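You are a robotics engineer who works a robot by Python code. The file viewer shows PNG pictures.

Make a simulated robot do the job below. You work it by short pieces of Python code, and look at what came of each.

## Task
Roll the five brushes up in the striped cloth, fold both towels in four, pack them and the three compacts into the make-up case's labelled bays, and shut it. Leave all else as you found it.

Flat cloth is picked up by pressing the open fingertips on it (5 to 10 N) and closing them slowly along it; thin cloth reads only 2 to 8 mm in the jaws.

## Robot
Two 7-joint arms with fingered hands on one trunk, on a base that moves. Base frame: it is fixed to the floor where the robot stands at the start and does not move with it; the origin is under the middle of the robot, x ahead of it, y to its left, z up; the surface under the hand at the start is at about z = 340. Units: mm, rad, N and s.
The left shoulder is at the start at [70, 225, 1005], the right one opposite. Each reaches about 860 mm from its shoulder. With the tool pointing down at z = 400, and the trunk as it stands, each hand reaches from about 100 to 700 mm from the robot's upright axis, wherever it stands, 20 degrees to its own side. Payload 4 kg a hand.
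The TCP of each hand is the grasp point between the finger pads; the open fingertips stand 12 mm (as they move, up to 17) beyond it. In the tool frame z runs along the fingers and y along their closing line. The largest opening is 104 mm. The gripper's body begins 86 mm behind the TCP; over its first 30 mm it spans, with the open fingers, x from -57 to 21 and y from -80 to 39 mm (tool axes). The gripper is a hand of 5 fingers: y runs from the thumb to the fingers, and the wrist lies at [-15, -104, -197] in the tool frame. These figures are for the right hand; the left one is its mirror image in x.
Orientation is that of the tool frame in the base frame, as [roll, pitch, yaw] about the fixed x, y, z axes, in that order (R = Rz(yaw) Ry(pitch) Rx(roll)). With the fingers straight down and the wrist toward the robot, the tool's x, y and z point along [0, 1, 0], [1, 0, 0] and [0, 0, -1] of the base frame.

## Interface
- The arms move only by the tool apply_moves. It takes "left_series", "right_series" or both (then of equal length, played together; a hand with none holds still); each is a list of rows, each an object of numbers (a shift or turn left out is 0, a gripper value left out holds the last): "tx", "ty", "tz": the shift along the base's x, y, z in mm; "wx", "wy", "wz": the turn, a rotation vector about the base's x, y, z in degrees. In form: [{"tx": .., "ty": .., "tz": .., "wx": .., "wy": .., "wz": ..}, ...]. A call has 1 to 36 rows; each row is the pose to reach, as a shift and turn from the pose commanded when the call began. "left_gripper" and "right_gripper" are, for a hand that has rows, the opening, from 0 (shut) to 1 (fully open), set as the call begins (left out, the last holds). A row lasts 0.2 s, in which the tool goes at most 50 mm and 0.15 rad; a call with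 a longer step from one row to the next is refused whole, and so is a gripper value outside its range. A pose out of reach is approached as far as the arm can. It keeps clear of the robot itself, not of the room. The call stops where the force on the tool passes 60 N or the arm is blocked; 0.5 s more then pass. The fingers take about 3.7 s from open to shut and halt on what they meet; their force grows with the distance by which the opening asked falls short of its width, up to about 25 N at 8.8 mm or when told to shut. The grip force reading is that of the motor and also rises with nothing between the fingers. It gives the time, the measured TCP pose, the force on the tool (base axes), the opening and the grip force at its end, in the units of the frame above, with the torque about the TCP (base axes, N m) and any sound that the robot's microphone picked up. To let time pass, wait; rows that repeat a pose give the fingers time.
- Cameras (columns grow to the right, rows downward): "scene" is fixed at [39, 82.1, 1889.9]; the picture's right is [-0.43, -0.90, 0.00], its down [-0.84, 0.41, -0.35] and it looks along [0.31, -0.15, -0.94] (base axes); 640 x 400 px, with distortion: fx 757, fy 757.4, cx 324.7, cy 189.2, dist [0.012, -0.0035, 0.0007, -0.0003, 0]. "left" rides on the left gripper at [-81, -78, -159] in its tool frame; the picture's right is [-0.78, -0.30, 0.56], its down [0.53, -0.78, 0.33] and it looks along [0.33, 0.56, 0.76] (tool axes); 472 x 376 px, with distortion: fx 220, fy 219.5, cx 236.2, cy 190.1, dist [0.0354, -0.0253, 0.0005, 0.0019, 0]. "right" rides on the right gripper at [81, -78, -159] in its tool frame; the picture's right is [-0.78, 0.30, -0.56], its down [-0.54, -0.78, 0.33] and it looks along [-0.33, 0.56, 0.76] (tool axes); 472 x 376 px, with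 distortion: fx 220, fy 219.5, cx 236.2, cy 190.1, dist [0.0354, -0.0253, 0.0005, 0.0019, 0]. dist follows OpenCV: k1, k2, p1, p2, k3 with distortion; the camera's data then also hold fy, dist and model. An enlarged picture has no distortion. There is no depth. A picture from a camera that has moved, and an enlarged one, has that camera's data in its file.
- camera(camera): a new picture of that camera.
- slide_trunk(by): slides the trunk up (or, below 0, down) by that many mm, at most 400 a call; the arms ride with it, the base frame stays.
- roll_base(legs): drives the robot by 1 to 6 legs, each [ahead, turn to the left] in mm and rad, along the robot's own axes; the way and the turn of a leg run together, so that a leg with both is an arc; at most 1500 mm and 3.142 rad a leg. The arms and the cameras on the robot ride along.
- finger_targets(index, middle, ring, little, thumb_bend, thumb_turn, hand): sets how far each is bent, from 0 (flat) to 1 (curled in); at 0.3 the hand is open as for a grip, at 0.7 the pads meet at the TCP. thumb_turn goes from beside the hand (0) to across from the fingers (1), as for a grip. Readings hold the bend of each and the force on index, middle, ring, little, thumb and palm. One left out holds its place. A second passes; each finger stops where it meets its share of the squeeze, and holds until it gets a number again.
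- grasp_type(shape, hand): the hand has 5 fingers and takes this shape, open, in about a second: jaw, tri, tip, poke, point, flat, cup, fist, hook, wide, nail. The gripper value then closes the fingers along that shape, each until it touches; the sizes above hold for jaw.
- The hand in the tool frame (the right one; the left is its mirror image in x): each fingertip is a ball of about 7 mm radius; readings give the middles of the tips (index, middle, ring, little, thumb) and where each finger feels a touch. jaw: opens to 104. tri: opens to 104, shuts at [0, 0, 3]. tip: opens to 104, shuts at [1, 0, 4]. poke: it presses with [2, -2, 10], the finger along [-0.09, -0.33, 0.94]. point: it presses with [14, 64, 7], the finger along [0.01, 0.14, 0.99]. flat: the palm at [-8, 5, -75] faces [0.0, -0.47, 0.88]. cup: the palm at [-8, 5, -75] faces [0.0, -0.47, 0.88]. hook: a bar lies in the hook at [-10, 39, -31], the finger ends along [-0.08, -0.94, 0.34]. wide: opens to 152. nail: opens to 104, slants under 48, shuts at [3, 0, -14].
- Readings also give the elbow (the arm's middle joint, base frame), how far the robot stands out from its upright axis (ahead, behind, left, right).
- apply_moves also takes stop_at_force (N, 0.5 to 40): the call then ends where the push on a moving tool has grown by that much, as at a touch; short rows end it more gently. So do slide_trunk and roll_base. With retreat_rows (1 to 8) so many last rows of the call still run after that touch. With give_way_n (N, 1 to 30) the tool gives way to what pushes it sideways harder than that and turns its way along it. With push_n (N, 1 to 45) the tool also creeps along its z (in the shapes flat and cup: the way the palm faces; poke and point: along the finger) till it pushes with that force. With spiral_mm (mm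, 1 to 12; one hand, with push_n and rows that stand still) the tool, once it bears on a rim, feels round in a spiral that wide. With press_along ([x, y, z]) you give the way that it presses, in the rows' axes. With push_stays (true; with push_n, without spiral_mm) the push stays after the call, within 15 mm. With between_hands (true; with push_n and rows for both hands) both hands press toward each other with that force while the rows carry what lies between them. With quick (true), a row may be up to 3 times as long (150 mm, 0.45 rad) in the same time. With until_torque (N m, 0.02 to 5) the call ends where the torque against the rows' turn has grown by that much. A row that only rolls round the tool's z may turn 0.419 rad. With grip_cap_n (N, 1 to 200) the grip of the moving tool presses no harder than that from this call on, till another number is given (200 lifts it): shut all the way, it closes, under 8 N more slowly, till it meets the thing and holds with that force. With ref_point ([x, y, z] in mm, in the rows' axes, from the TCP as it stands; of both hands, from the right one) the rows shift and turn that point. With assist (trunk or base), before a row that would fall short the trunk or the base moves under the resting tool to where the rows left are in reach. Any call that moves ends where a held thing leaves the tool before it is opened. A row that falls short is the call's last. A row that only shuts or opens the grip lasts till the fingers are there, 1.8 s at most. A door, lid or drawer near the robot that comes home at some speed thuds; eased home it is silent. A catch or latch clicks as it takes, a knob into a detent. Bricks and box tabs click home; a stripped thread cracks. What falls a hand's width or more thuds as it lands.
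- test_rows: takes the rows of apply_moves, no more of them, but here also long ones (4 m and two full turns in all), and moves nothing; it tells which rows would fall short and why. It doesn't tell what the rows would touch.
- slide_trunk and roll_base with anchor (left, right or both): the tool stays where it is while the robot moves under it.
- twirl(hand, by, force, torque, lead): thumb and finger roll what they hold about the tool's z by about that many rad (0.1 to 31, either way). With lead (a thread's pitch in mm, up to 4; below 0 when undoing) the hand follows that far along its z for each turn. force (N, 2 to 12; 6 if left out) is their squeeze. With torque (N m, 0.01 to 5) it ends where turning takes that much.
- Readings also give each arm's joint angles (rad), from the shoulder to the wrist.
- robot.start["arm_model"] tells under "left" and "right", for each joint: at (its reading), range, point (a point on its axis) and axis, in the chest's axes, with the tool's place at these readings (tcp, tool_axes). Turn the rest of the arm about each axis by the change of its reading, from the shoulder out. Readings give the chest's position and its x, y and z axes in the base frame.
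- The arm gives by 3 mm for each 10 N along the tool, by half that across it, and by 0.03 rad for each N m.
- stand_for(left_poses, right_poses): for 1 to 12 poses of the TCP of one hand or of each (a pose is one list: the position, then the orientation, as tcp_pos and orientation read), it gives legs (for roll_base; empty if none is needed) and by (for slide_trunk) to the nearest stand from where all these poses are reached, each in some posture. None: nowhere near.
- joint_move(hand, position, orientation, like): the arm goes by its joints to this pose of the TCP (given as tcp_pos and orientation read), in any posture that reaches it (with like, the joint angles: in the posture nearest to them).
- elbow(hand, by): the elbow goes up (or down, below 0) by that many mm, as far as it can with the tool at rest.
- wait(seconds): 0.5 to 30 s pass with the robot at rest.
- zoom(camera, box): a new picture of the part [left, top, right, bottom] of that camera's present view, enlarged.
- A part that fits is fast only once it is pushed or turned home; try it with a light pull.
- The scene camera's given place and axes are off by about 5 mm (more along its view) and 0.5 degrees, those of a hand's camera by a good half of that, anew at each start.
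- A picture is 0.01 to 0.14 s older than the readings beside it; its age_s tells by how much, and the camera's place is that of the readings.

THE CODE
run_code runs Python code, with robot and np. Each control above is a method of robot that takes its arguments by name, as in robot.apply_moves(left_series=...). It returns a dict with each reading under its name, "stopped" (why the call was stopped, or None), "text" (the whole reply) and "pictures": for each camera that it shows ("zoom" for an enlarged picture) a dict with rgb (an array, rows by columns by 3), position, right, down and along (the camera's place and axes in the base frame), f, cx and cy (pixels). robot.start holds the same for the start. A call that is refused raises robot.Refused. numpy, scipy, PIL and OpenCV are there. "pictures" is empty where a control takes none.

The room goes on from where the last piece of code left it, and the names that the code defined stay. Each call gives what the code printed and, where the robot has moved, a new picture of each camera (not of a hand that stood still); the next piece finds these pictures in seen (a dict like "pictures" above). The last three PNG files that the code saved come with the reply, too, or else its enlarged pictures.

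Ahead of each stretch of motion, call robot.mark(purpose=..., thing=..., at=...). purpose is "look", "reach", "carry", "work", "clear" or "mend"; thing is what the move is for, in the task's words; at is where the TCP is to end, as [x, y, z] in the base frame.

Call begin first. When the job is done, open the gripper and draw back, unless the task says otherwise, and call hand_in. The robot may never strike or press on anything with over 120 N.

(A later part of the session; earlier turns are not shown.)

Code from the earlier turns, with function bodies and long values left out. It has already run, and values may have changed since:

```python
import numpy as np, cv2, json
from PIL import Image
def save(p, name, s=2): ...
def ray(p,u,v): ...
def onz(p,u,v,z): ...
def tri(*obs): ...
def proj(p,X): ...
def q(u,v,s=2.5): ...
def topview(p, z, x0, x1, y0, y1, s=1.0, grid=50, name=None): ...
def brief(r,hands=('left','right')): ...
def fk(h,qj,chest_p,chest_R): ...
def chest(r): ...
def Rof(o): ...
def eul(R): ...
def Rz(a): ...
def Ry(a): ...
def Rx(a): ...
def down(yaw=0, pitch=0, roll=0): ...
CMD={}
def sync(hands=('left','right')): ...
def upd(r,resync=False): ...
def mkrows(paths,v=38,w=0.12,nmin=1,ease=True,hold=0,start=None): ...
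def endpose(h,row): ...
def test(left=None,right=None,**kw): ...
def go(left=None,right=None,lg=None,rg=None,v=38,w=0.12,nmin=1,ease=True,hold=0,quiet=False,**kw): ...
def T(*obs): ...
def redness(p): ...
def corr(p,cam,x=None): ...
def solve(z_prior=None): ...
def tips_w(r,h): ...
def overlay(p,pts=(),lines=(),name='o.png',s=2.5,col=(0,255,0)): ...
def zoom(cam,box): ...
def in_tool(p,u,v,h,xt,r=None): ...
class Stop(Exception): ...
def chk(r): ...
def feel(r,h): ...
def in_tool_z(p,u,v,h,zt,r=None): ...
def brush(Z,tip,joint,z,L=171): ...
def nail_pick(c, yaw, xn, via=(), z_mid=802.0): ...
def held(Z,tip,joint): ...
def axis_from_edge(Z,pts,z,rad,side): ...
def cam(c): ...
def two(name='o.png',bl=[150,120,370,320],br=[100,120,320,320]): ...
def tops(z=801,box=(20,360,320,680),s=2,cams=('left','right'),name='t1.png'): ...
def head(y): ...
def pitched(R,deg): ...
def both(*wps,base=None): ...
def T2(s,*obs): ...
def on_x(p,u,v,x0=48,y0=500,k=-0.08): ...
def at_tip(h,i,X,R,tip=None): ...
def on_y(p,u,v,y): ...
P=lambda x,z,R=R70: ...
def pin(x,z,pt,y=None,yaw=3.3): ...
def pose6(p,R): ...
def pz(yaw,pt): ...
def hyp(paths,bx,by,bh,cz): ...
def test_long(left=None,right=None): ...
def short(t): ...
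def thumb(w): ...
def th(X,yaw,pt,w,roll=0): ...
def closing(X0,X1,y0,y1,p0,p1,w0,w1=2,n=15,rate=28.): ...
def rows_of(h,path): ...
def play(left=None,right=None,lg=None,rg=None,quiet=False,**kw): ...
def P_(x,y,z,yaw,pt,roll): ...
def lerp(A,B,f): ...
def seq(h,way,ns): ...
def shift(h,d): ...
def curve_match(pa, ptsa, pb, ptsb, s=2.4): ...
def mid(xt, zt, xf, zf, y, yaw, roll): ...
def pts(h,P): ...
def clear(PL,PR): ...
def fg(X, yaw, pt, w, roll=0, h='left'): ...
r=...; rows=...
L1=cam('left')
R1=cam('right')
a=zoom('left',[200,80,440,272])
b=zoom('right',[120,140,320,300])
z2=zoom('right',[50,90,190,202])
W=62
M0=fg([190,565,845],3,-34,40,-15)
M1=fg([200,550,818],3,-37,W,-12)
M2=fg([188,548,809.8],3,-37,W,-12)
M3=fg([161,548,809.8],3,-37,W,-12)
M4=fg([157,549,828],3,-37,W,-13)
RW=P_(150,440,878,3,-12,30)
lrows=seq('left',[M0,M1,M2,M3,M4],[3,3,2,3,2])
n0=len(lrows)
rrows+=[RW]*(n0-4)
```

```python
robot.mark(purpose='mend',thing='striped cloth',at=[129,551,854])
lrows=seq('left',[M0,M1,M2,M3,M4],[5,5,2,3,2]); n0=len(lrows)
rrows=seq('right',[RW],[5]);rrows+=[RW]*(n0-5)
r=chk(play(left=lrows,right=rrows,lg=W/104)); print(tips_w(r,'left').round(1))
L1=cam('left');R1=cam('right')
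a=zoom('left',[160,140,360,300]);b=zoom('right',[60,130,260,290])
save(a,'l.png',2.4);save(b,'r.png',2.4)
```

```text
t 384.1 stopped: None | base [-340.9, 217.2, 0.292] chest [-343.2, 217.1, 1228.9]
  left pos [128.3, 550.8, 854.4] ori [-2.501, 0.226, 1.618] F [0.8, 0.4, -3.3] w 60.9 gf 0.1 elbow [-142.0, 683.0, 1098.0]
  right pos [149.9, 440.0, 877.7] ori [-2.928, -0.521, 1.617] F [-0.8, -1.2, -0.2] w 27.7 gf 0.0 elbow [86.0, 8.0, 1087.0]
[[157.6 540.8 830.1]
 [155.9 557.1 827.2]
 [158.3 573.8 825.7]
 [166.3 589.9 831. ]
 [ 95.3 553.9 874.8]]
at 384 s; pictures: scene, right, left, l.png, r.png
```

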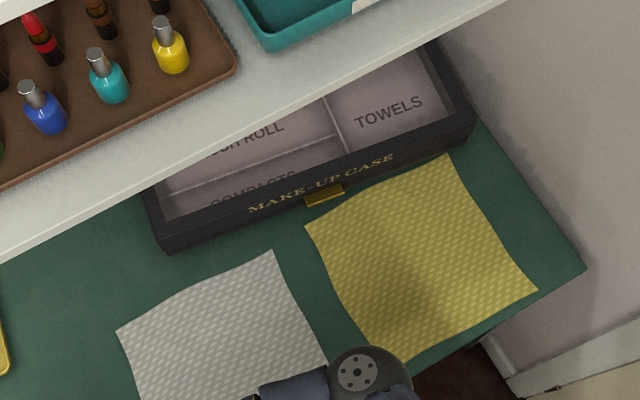

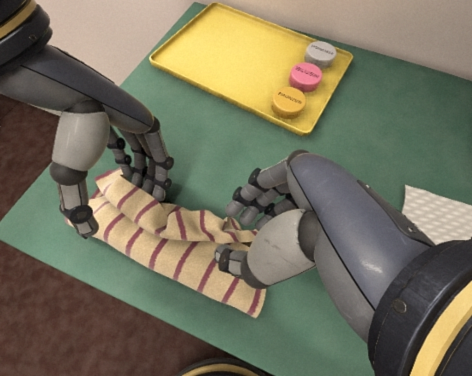

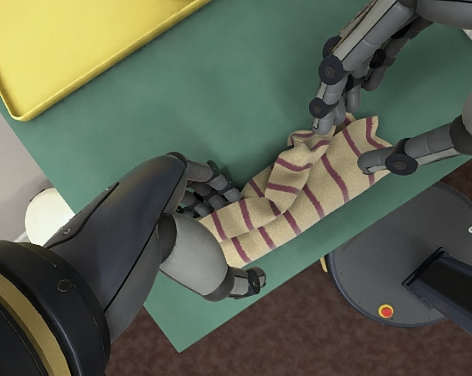

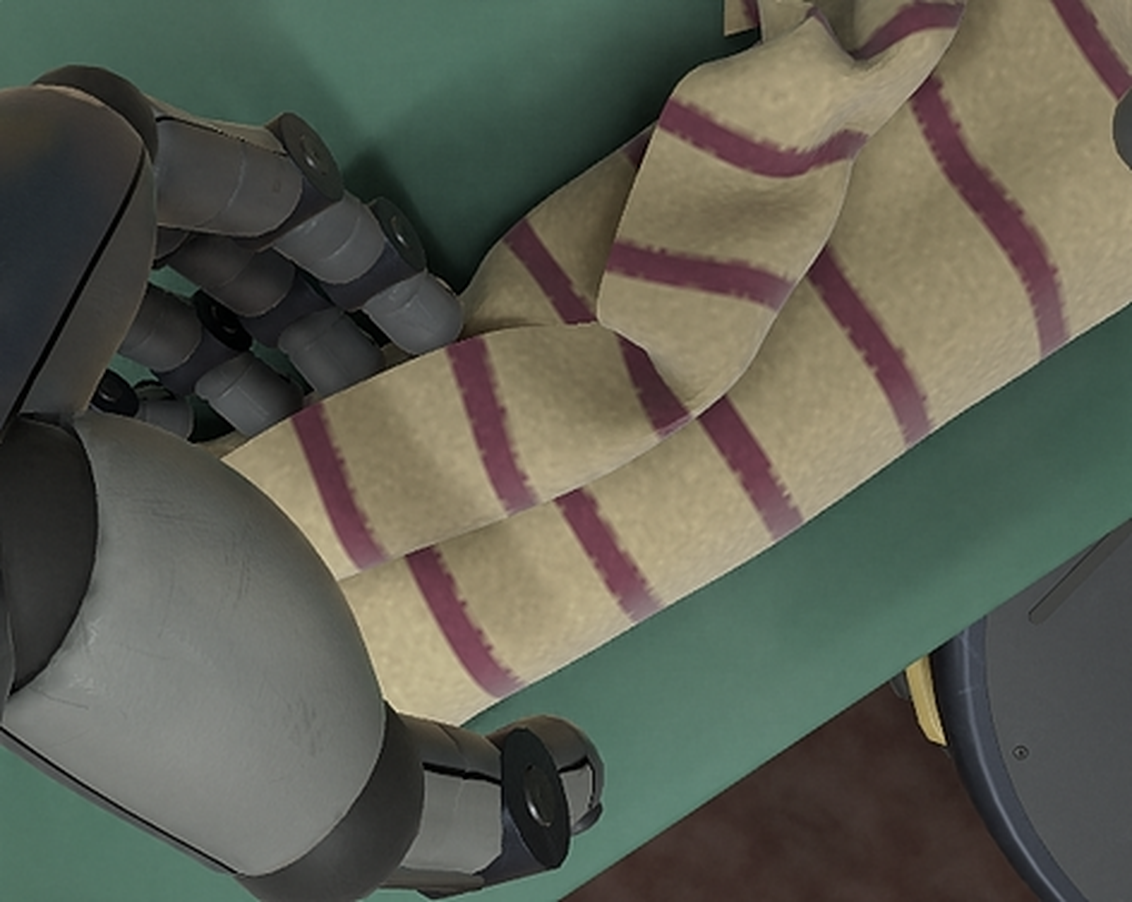

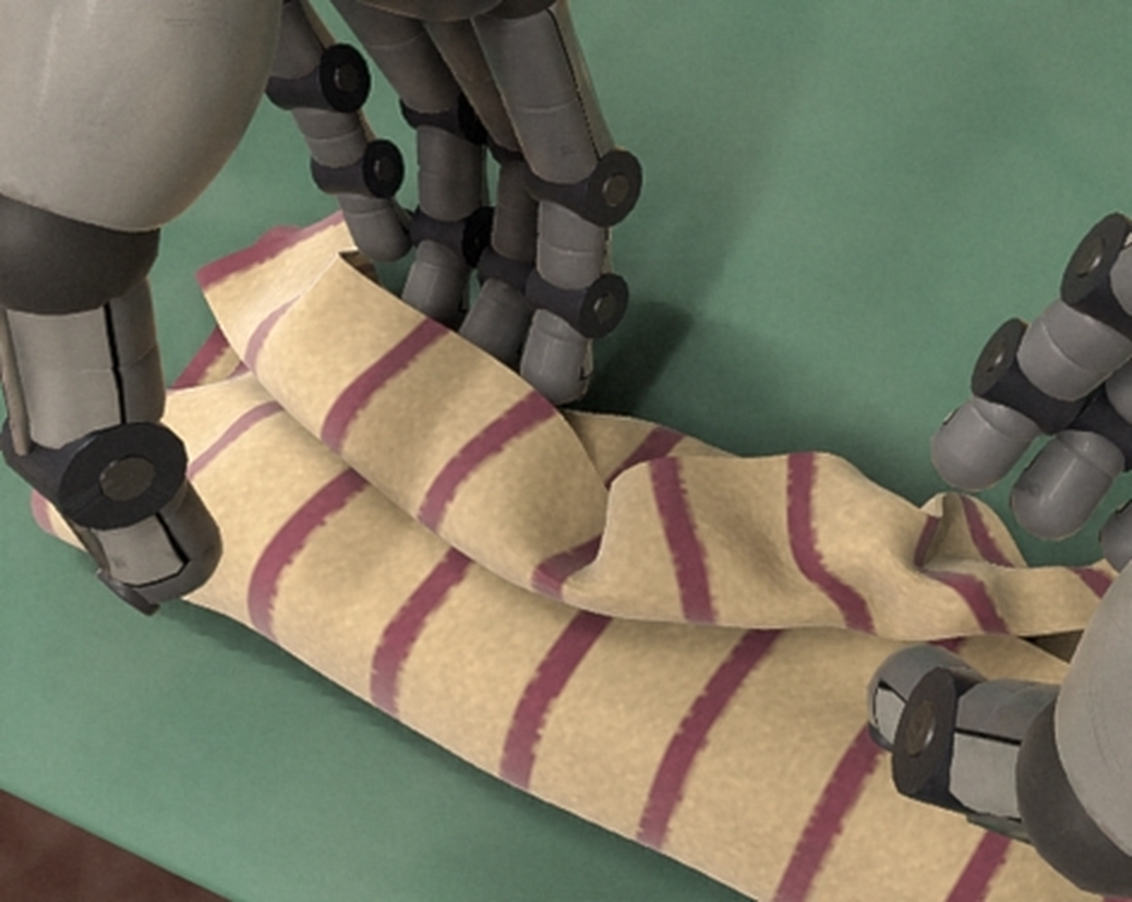

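```python
for n,p0,p1 in [('s6 end',(308,410),(437,325)),('s5 end',(467,342),(545,402)),('s3 end',(610,258),(665,460)),('s2 end',(668,115),(802,455)),('s6 fold',(370,565),(332,445)),('s5 fold',(520,508),(428,523)),('s4 fold',(675,428),(545,582)),('s3 fold',(785,298),(698,620)),('s2 fold',(858,145),(858,630)),('s1 fold',(958,15),(993,630)),('s5 near',(645,615),(385,708)),('s4 near',(790,530),(515,783))]:
    X,e=T2(2.4,(a,*p0),(b,*p1));print(n,X.round(1),e)
Image.fromarray(np.hstack([topview(p,825,60,220,370,660,3.2) for p in (L1,R1)])).save('t1.png')
z1=zoom('left',[260,110,380,206]);save(z1,'z1.png',2.4)
```

```text
s6 end [153.2 563.4 833.7] [0.5, 0.5]
s5 end [148.9 533.2 836.7] [0.4, 0.4]
s3 end [148.8 505.3 839.6] [0.7, 0.7]
s2 end [163.4 484.6 832.9] [0.4, 0.4]
s6 fold [123.5 570.5 826.4] [1.0, 1.0]
s5 fold [119.2 541.2 831.2] [0.7, 0.7]
s4 fold [119.5 511.1 841.2] [0.6, 0.6]
s3 fold [127.1 484.5 835.1] [0.2, 0.2]
s2 fold [140.9 459.3 823.7] [0.4, 0.4]
s1 fold [151.4 435.9 830. ] [0.2, 0.2]
s5 near [ 86.9 534.2 815.4] [0.8, 0.8]
s4 near [ 87.3 503.4 817.3] [0.4, 0.4]
at 384 s; pictures: t1.png, z1.png
```

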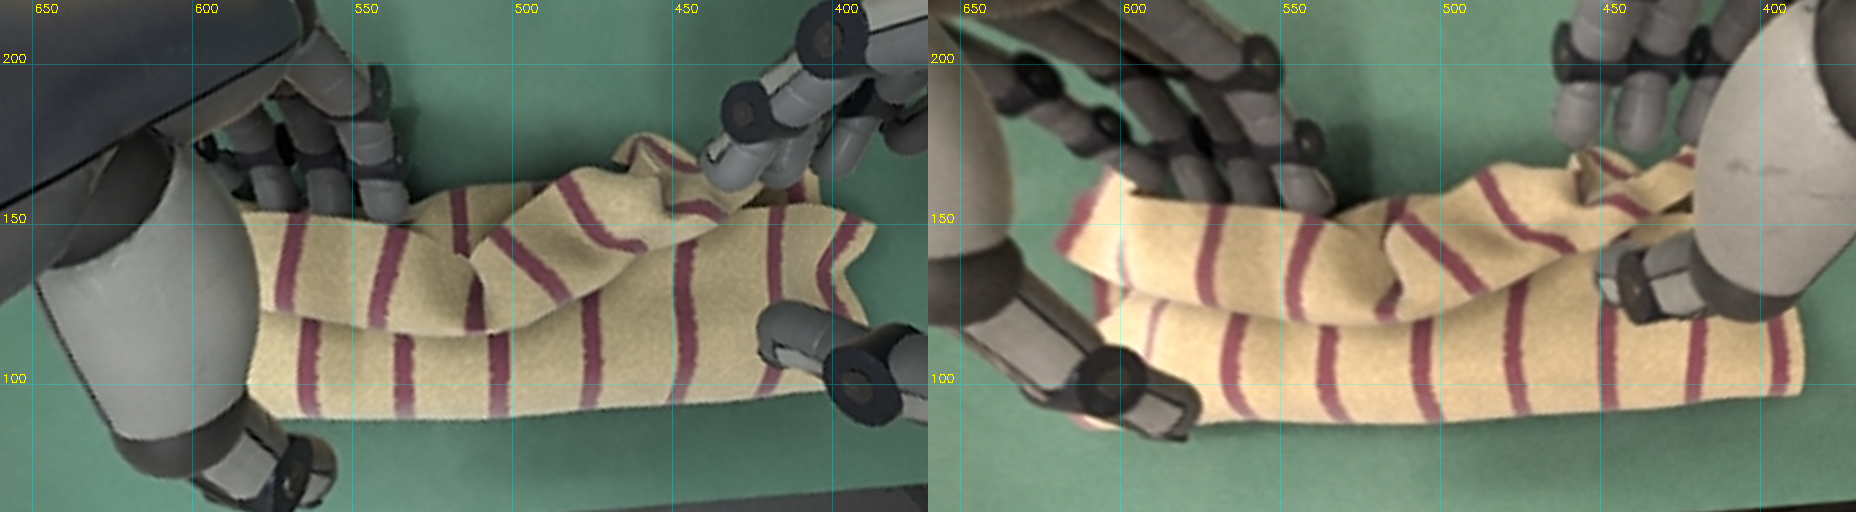

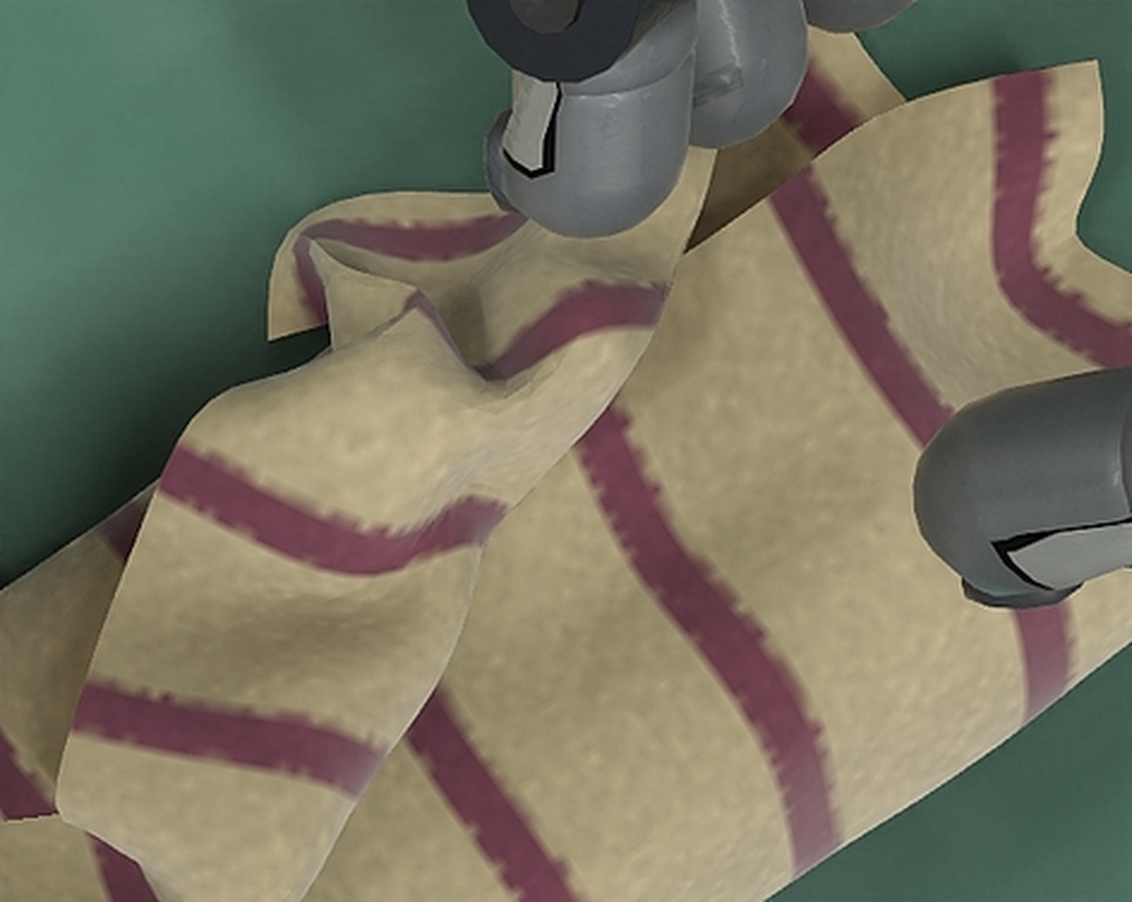

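```python
def fpath(pts,n):
    pts=np.array(pts,float); s=np.r_[0,np.cumsum(np.linalg.norm(np.diff(pts,axis=0),axis=1))]
    u=np.linspace(0,s[-1],n+1)[1:]
    return np.stack([np.interp(u,s,pts[:,k]) for k in range(pts.shape[1])],1)
n=9
Xs=fpath([[157,549,828],[146,551,834],[138,554,844],[133,556,850],[130,556,846]],n)
rows=[]
for i in range(n):
    t=0.2*(i+1); w=max(22,61-28*t); f=(i+1)/n
    rows.append(fg(Xs[i],3,-37+15*f,w,-13-5*f))
print(clear(rows[-1],CMD['right']))
r=chk(play(left=rows,lg=22/104)); print(tips_w(r,'left').round(1))
L1=cam('left');R1=cam('right')
a=zoom('left',[160,140,360,300]);b=zoom('right',[60,130,260,290])
save(a,'l.png',2.4);save(b,'r.png',2.4)
```

```text
[(112, 'cam', 'cam'), (192, 'cam', 'body'), (193, 'cam', 'mid')]
t 386.4 stopped: None | base [-340.9, 217.2, 0.292] chest [-342.9, 216.9, 1228.9]
  left pos [114.9, 555.8, 857.1] ori [-2.765, 0.313, 1.617] F [1.1, 0.0, -1.1] w 20.2 gf 0.1 elbow [-211.0, 723.0, 1090.0]
[[130.1 547.1 849.1]
 [129.7 564.3 843.4]
 [131.5 580.5 841.6]
 [136.1 599.2 847.1]
 [ 96.1 556.2 861.1]]
at 387 s; pictures: scene, left, l.png, r.png
```

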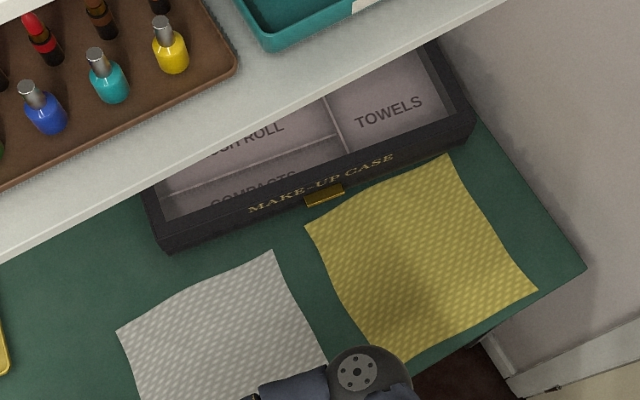

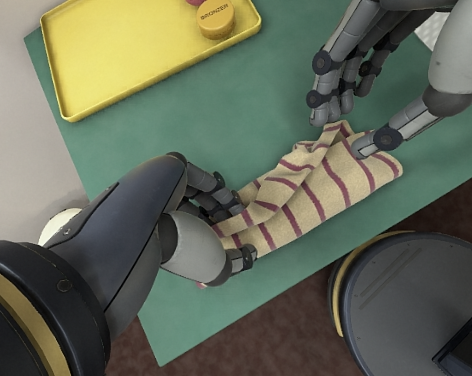

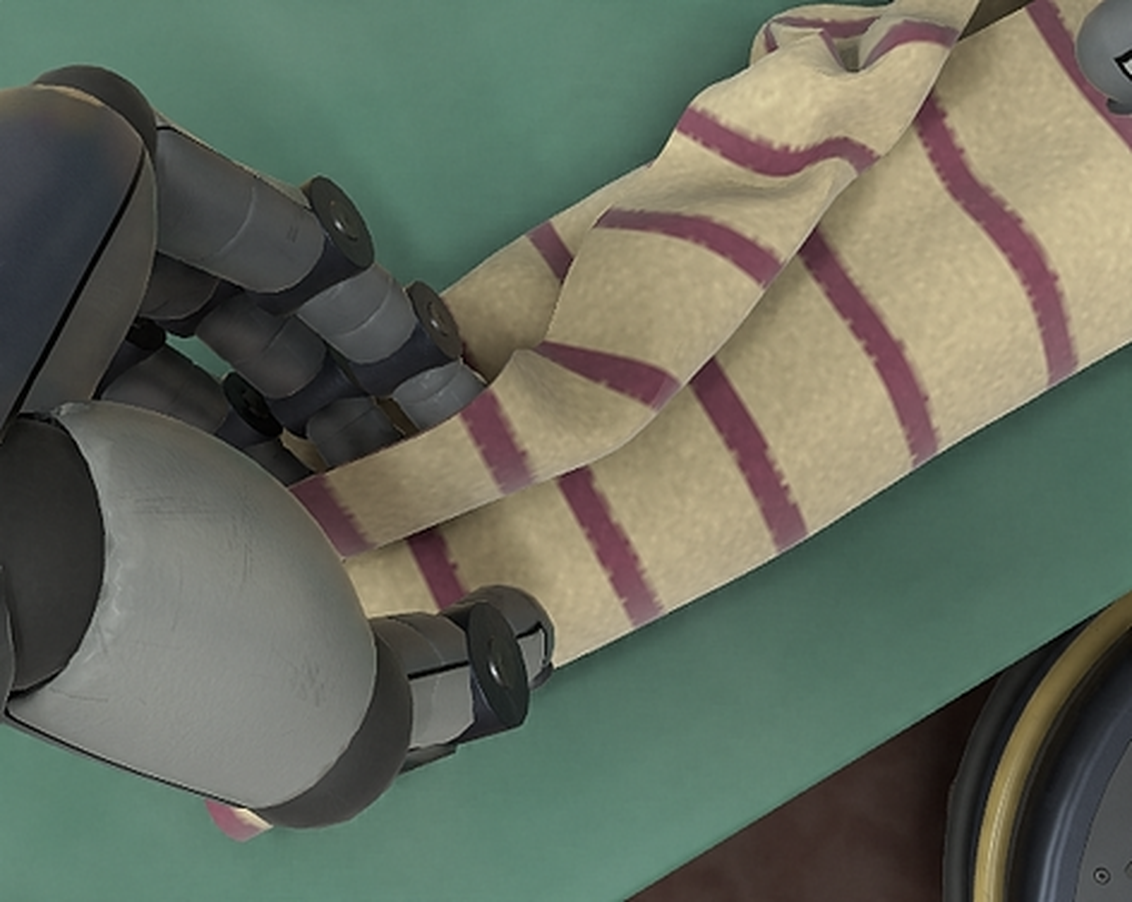

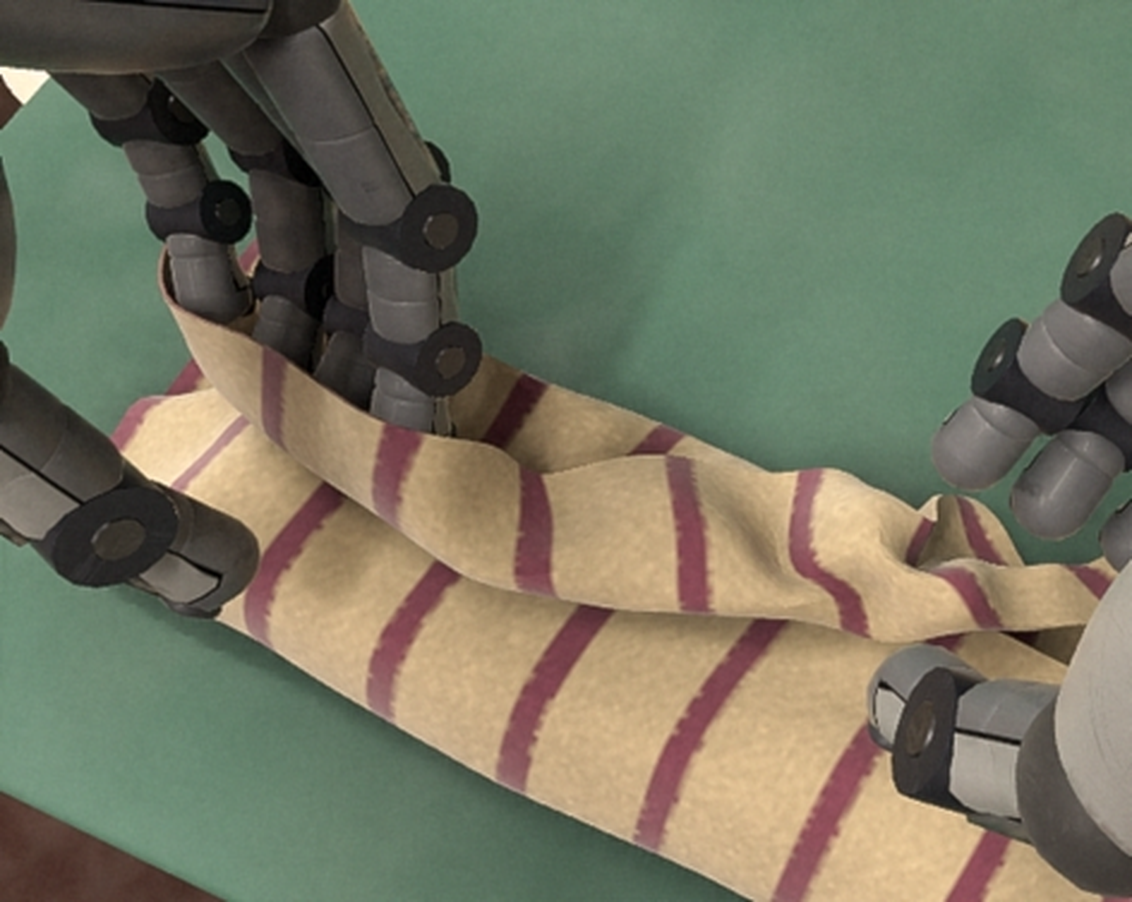

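```python
robot.mark(purpose='work',thing='striped cloth',at=[124,556,853])
rows=[fg([130,556,846],3,-22,max(0,20.2-28*0.2*(i+1)),-18) for i in range(8)]
r=chk(play(left=rows,lg=0,grip_cap_n=14)); feel(r,'left')
W=66
LH=P_(128,558,858,3,0,-24)
N0=fg([205,488,828],3,-36,W,16,'right')
print(clear(LH,N0),test_long(left=[LH],right=[N0]))
robot.mark(purpose='reach',thing='striped cloth',at=N0[0].round().tolist())
r=chk(go(left=[LH],right=[P_(175,462,872,3,-26,22),N0],rg=W/104,nmin=8)); feel(r,'left'); print(tips_w(r,'right').round(1))
L1=cam('left');R1=cam('right')
a=zoom('left',[190,140,410,316]);b=zoom('right',[60,130,300,322])
save(a,'l.png',2.4);save(b,'r.png',2.4)
```

```text
t 388.4 stopped: None | base [-340.9, 217.2, 0.292] chest [-343.0, 217.0, 1228.9]
  left pos [124.9, 555.0, 853.0] ori [-2.765, 0.313, 1.617] F [-1.1, -0.1, -1.4] w 0.0 gf 14.2 elbow [-202.0, 717.0, 1087.0]
  forces [0.0, 0.0, 0.0, 0.1, 0.1, 0.0] touch None w 0.0 gf 14.2
[(157, 'cam', 'cam'), (173, 'body', 'cam'), (194, 'mid', 'cam')] every row is in reach
Traceback (most recent call last):
  File "code200", line 10, in <module>
    r=chk(go(left=[LH],right=[P_(175,462,872,3,-26,22),N0],rg=W/104,nmin=8)); feel(r,'left'); print(tips_w(r,'right').round(1))
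          ~~^^^^^^^^^^^^^^^^^^^^^^^^^^^^^^^^^^^^^^^^^^^^^^^^^^^^^^^^^^^^^^^
  File "code11", line 41, in go
    rows=mkrows(paths,v=v,w=w,nmin=nmin,ease=ease,hold=hold)
  File "code11", line 22, in mkrows
    pp=PchipInterpolator(s,P[h])(ts);ww=PchipInterpolator(s,W[h])(ts)
       ~~~~~~~~~~~~~~~~~^^^^^^^^
ValueError: The length of `y` along `axis`=0 doesn't match the length of `x`
at 388 s; pictures: scene, left
```

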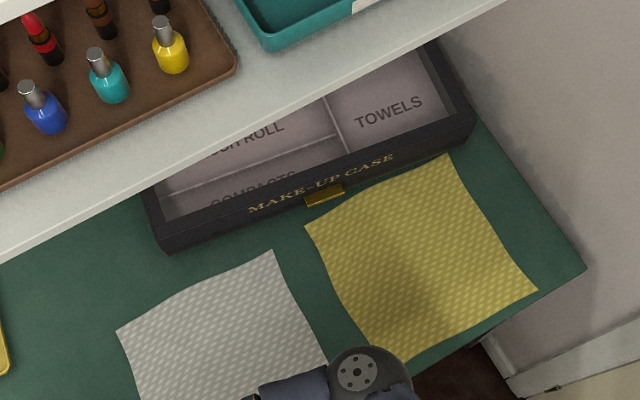

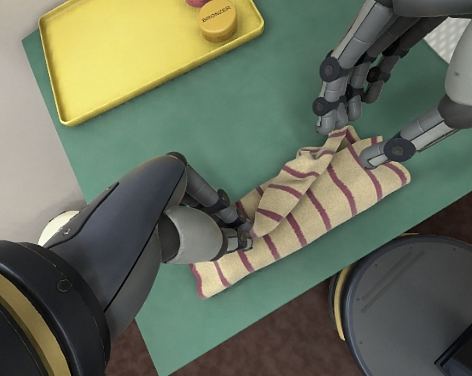

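```python
r=chk(go(left=[lerp(CMD['left'],LH,0.6),LH],right=[P_(175,462,872,3,-26,22),N0],rg=W/104,nmin=8)); feel(r,'left'); print(tips_w(r,'right').round(1))
L1=cam('left');R1=cam('right')
a=zoom('left',[190,140,410,316]);b=zoom('right',[60,130,300,322])
save(a,'l.png',2.4);save(b,'r.png',2.4)
```

```text
t 390.5 stopped: None | base [-340.9, 217.2, 0.292] chest [-342.9, 217.0, 1228.9]
  left pos [127.9, 557.3, 858.3] ori [3.14, 0.417, 1.621] F [0.4, -1.5, -0.1] w 0.0 gf 14.3 elbow [-275.0, 739.0, 1077.0]
  right pos [174.6, 481.3, 854.1] ori [-2.513, -0.279, 1.623] F [0.8, -2.3, 1.7] w 64.0 gf 0.1 elbow [77.0, 131.0, 1112.0]
  forces [0.0, 0.1, 0.1, 0.0, 0.0, 0.1] touch None w 0.0 gf 14.3
[[204.  496.3 829.5]
 [204.5 478.8 825.3]
 [208.1 462.6 824.2]
 [217.7 446.7 828.2]
 [139.2 473.4 875.2]]
at 390 s; pictures: scene, right, left, l.png, r.png
```

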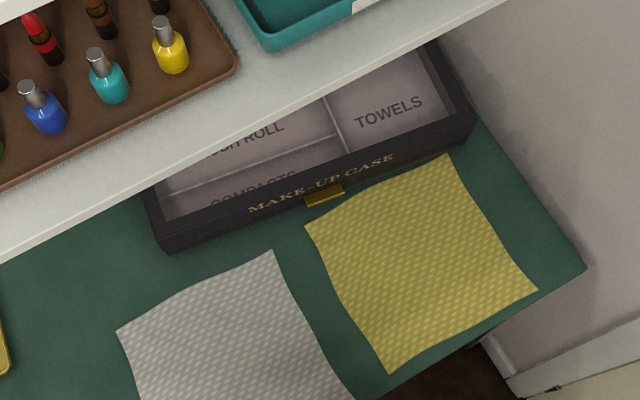

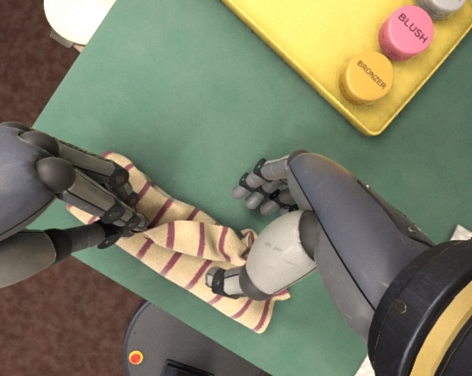

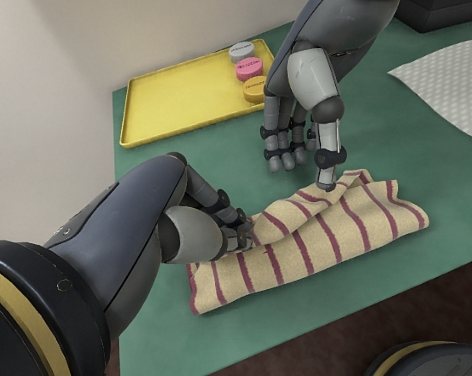

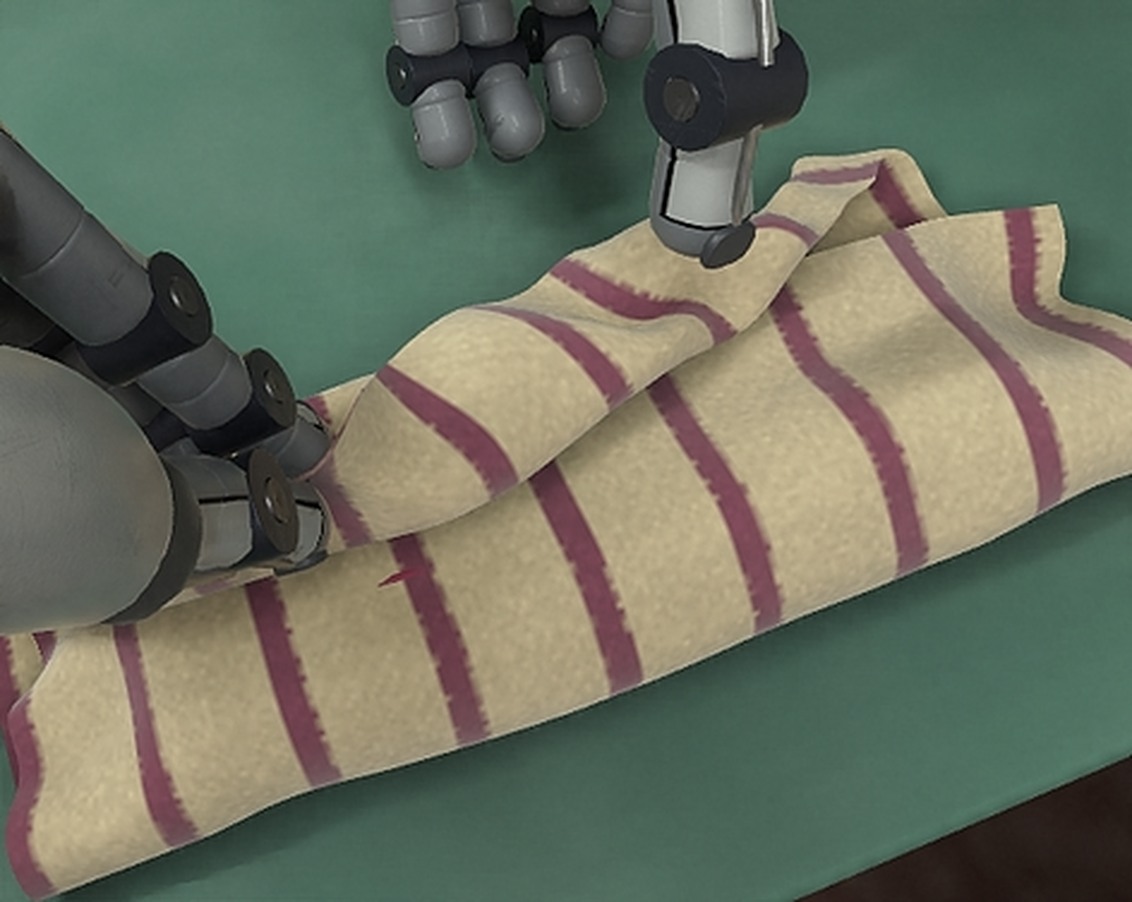

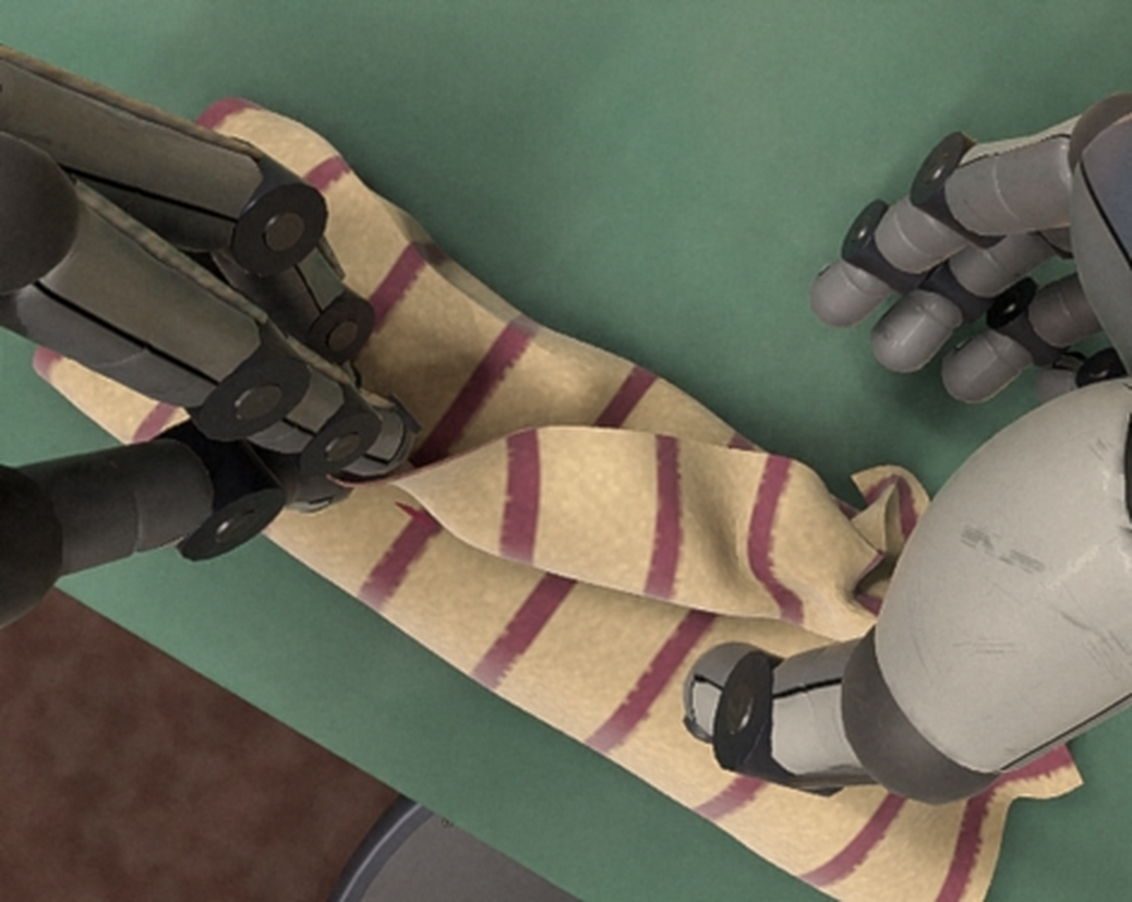

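```python
for n,p0,p1 in [('s4 end',(385,373),(522,432)),('s3 end',(478,310),(667,437)),('s2 end',(558,268),(778,457)),('s4 fold',(503,488),(517,558)),('s3 fold',(620,400),(660,596)),('s2 fold',(725,338),(792,620))]:
    X,e=T2(2.4,(a,*p0),(b,*p1));print(n,X.round(1),e)
Image.fromarray(np.hstack([topview(p,825,60,220,370,660,3.2) for p in (L1,R1)])).save('t1.png')
```

```text
s4 end [145.8 528.4 843.3] [0.7, 0.7]
s3 end [158.9 505.3 830.9] [1.0, 1.0]
s2 end [167.7 483.8 820.9] [0.9, 0.9]
s4 fold [121.4 514.6 831.3] [0.8, 0.8]
s3 fold [131.6 486.7 829. ] [0.8, 0.8]
s2 fold [141.  459.3 819.2] [1.0, 1.0]
at 390 s; pictures: t1.png
```

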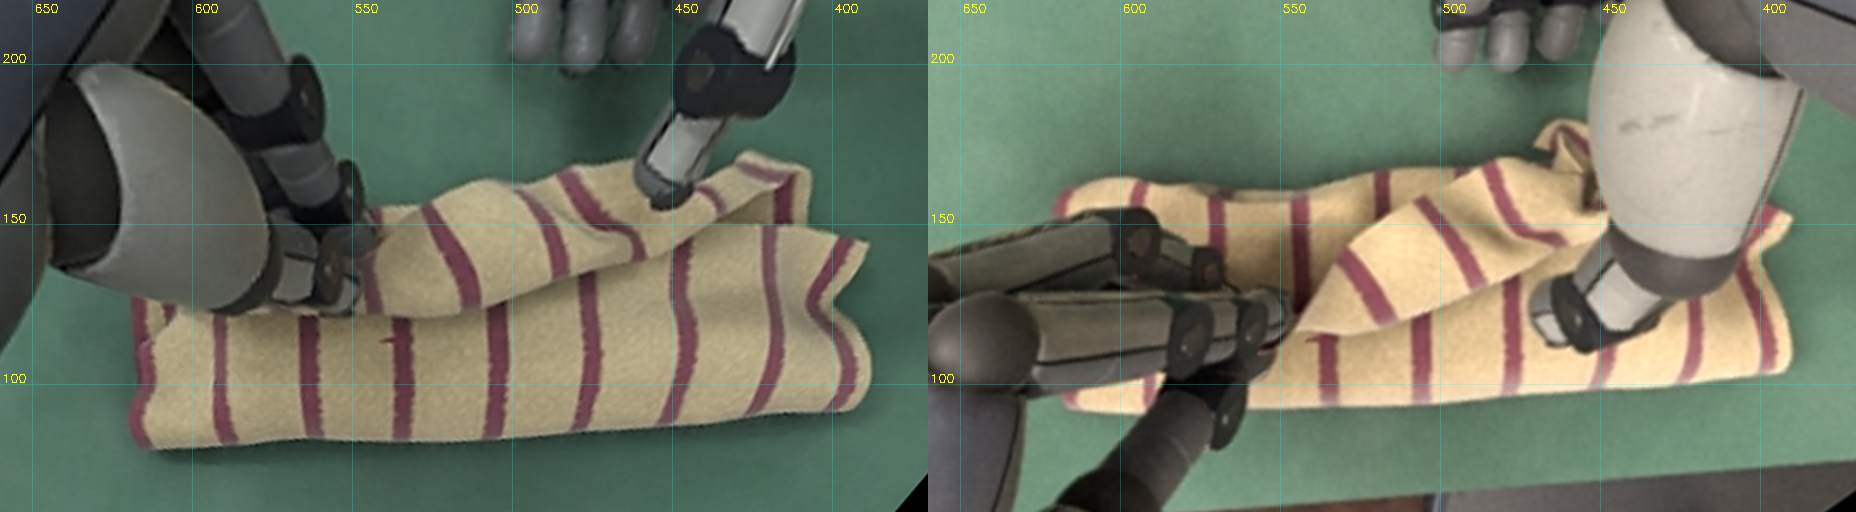

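```python
sync(['right'])
W=64
N1=fg([186,510,814.5],3,-37,W,14,'right');N2=fg([162,510,814.5],3,-37,W,14,'right');N3=fg([158,506,826],3,-37,W,14,'right');N4=fg([153,488,840],3,-35,W,14,'right');N5=fg([150,468,848],3,-33,W,14,'right')
for K in (N1,N2,N3,N4,N5): print(K[0].round(1),clear(CMD['left'],K),'thumb',(K[0]+K[1]@np.array([0,-W/2-7.5,2.5])).round(0))
t=test_long(right=[N1,N2,N3,N4,N5]);print(t)
if 'every row' in t:
    r=chk(play(right=seq('right',[N1,N2,N3,N4,N5],[3,3,2,4,4]))); print(tips_w(r,'right').round(1)); brief(r)
    L1=cam('left');R1=cam('right')
    a=zoom('left',[190,120,410,296]);b=zoom('right',[90,130,330,322])
    save(a,'l.png',2.4);save(b,'r.png',2.4)
```

```text
[157.3 504.4 841.2] [(138, 'cam', 'cam'), (139, 'body', 'cam'), (161, 'mid', 'cam')] thumb [125. 497. 862.]
[133.3 504.4 841.2] [(114, 'cam', 'cam'), (126, 'body', 'cam'), (142, 'mid', 'cam')] thumb [101. 497. 862.]
[129.3 500.4 852.7] [(110, 'cam', 'cam'), (134, 'body', 'cam'), (146, 'mid', 'cam')] thumb [ 97. 493. 874.]
[123.3 482.6 865.7] [(103, 'cam', 'cam'), (151, 'body', 'cam'), (156, 'mid', 'cam')] thumb [ 90. 476. 886.]
[119.4 462.8 872.6] [(102, 'cam', 'cam'), (167, 'cam', 'mid'), (168, 'body', 'cam')] thumb [ 85. 456. 891.]
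every row is in reach
t 394.3 stopped: None | base [-340.9, 217.2, 0.292] chest [-343.0, 217.2, 1229.9]
  right pos [119.9, 463.1, 873.1] ori [-2.562, -0.242, 1.623] F [0.4, 0.3, -0.2] w 64.2 gf 0.0 elbow [91.0, 92.0, 1118.0]
[[150.7 476.8 849.5]
 [151.2 459.3 845.9]
 [155.2 442.2 844.5]
 [163.8 427.1 850.5]
 [ 83.4 456.4 892.6]]
t 394.3 stopped: None | base [-340.9, 217.2, 0.292] chest [-343.0, 217.2, 1229.9]
  left pos [128.0, 557.7, 858.1] ori [3.14, 0.417, 1.621] F [1.2, -1.6, 0.3] w 0.0 gf 14.1 elbow [-274.0, 739.0, 1078.0]
  right pos [119.9, 463.1, 873.1] ori [-2.562, -0.242, 1.623] F [0.4, 0.3, -0.2] w 64.2 gf 0.0 elbow [91.0, 92.0, 1118.0]
at 395 s; pictures: scene, right, l.png, r.png
```

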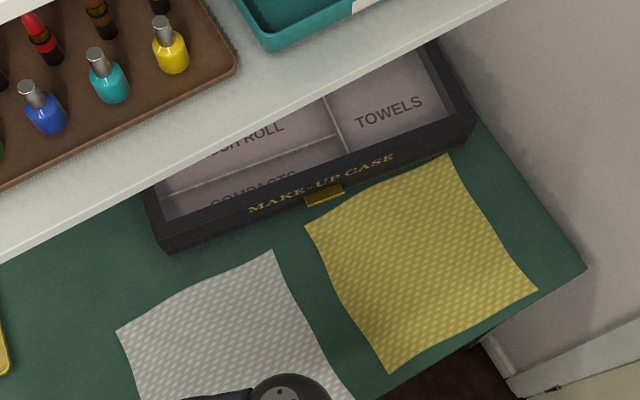

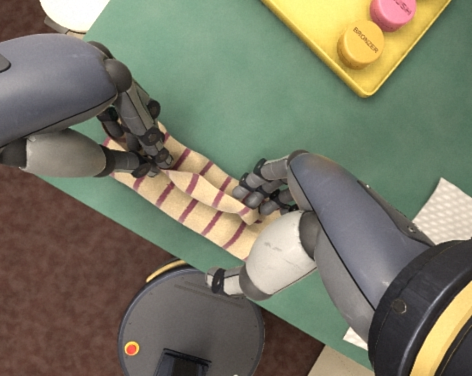

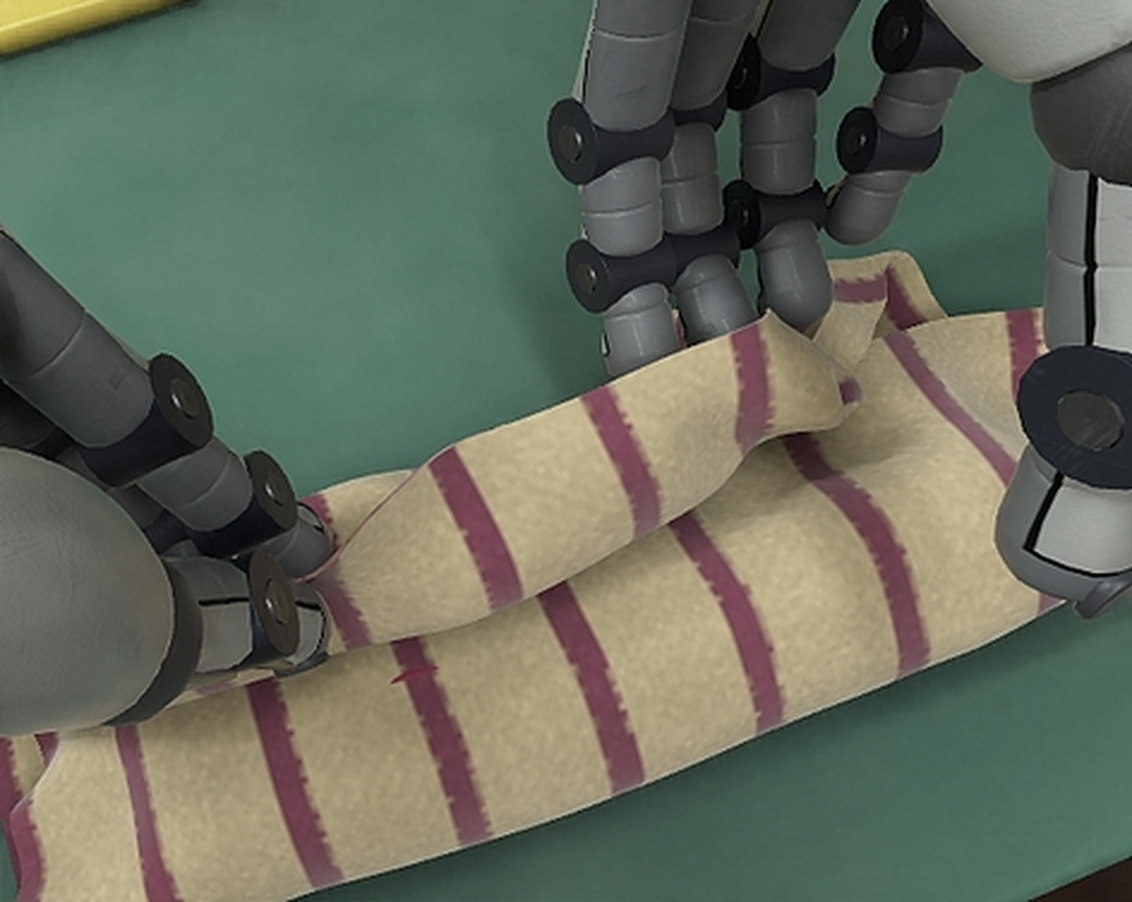

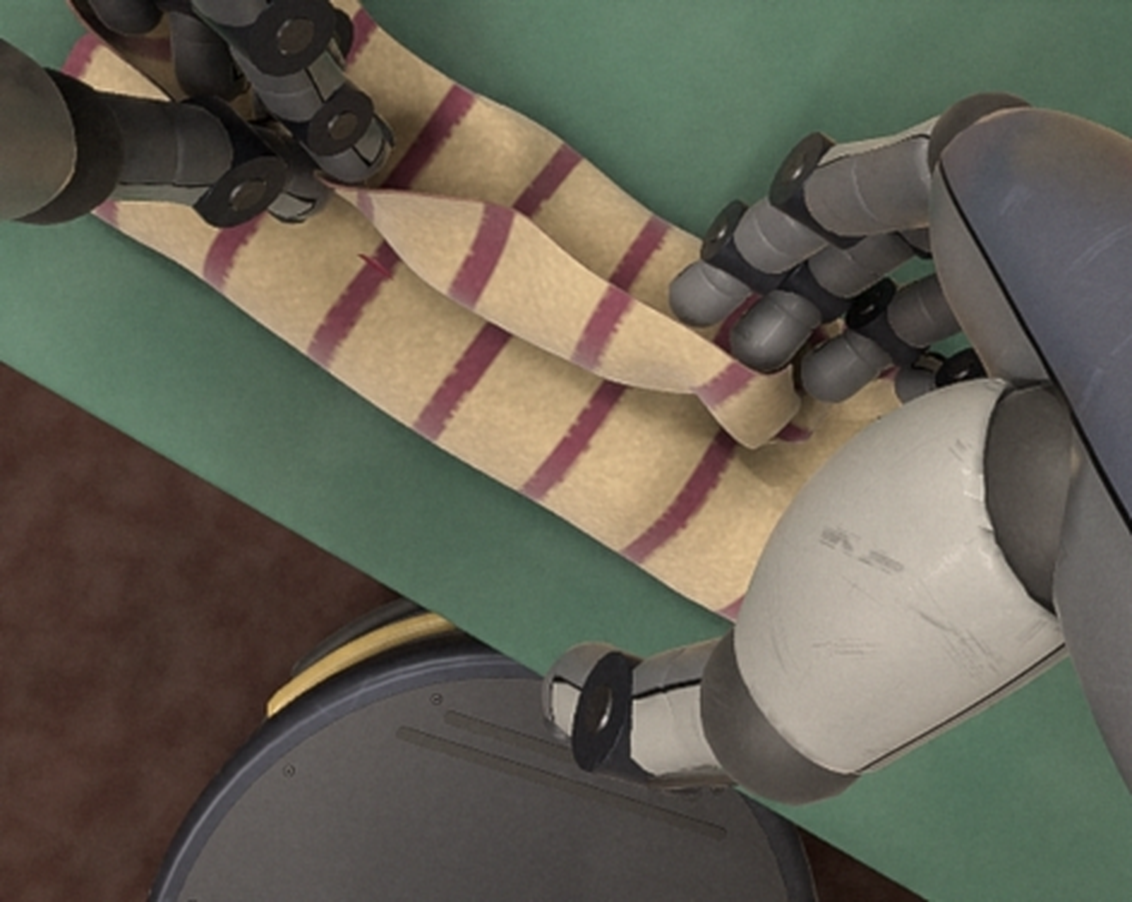

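```python
for n,p0,p1 in [('s4 end',(443,452),(500,207)),('s3 end',(596,390),(620,290)),('s2 end',(748,326),(745,367)),('s4 fold',(505,605),(463,302)),('s3 fold',(648,533),(585,365)),('s2 fold',(748,448),(702,395)),('tip',(850,415),(752,448))]:
    X,e=T2(2.4,(a,*p0),(b,*p1));print(n,X.round(1),e)
z2=zoom('right',[215,170,305,242]);save(z2,'z2.png',2.4)
z1=zoom('left',[310,150,390,214]);save(z1,'z1.png',2.4)
```

```text
s4 end [139.8 518.3 857.1] [0.6, 0.6]
s3 end [140.7 490.  859.9] [0.9, 0.9]
s2 end [143.2 461.1 860.2] [1.2, 1.2]
s4 fold [118.7 514.9 830.6] [0.3, 0.3]
s3 fold [123.3 485.1 831. ] [0.6, 0.6]
s2 fold [133.4 460.1 830.4] [0.6, 0.6]
tip [130.3 444.8 838.9] [1.7, 1.7]
at 395 s; pictures: z2.png, z1.png
```

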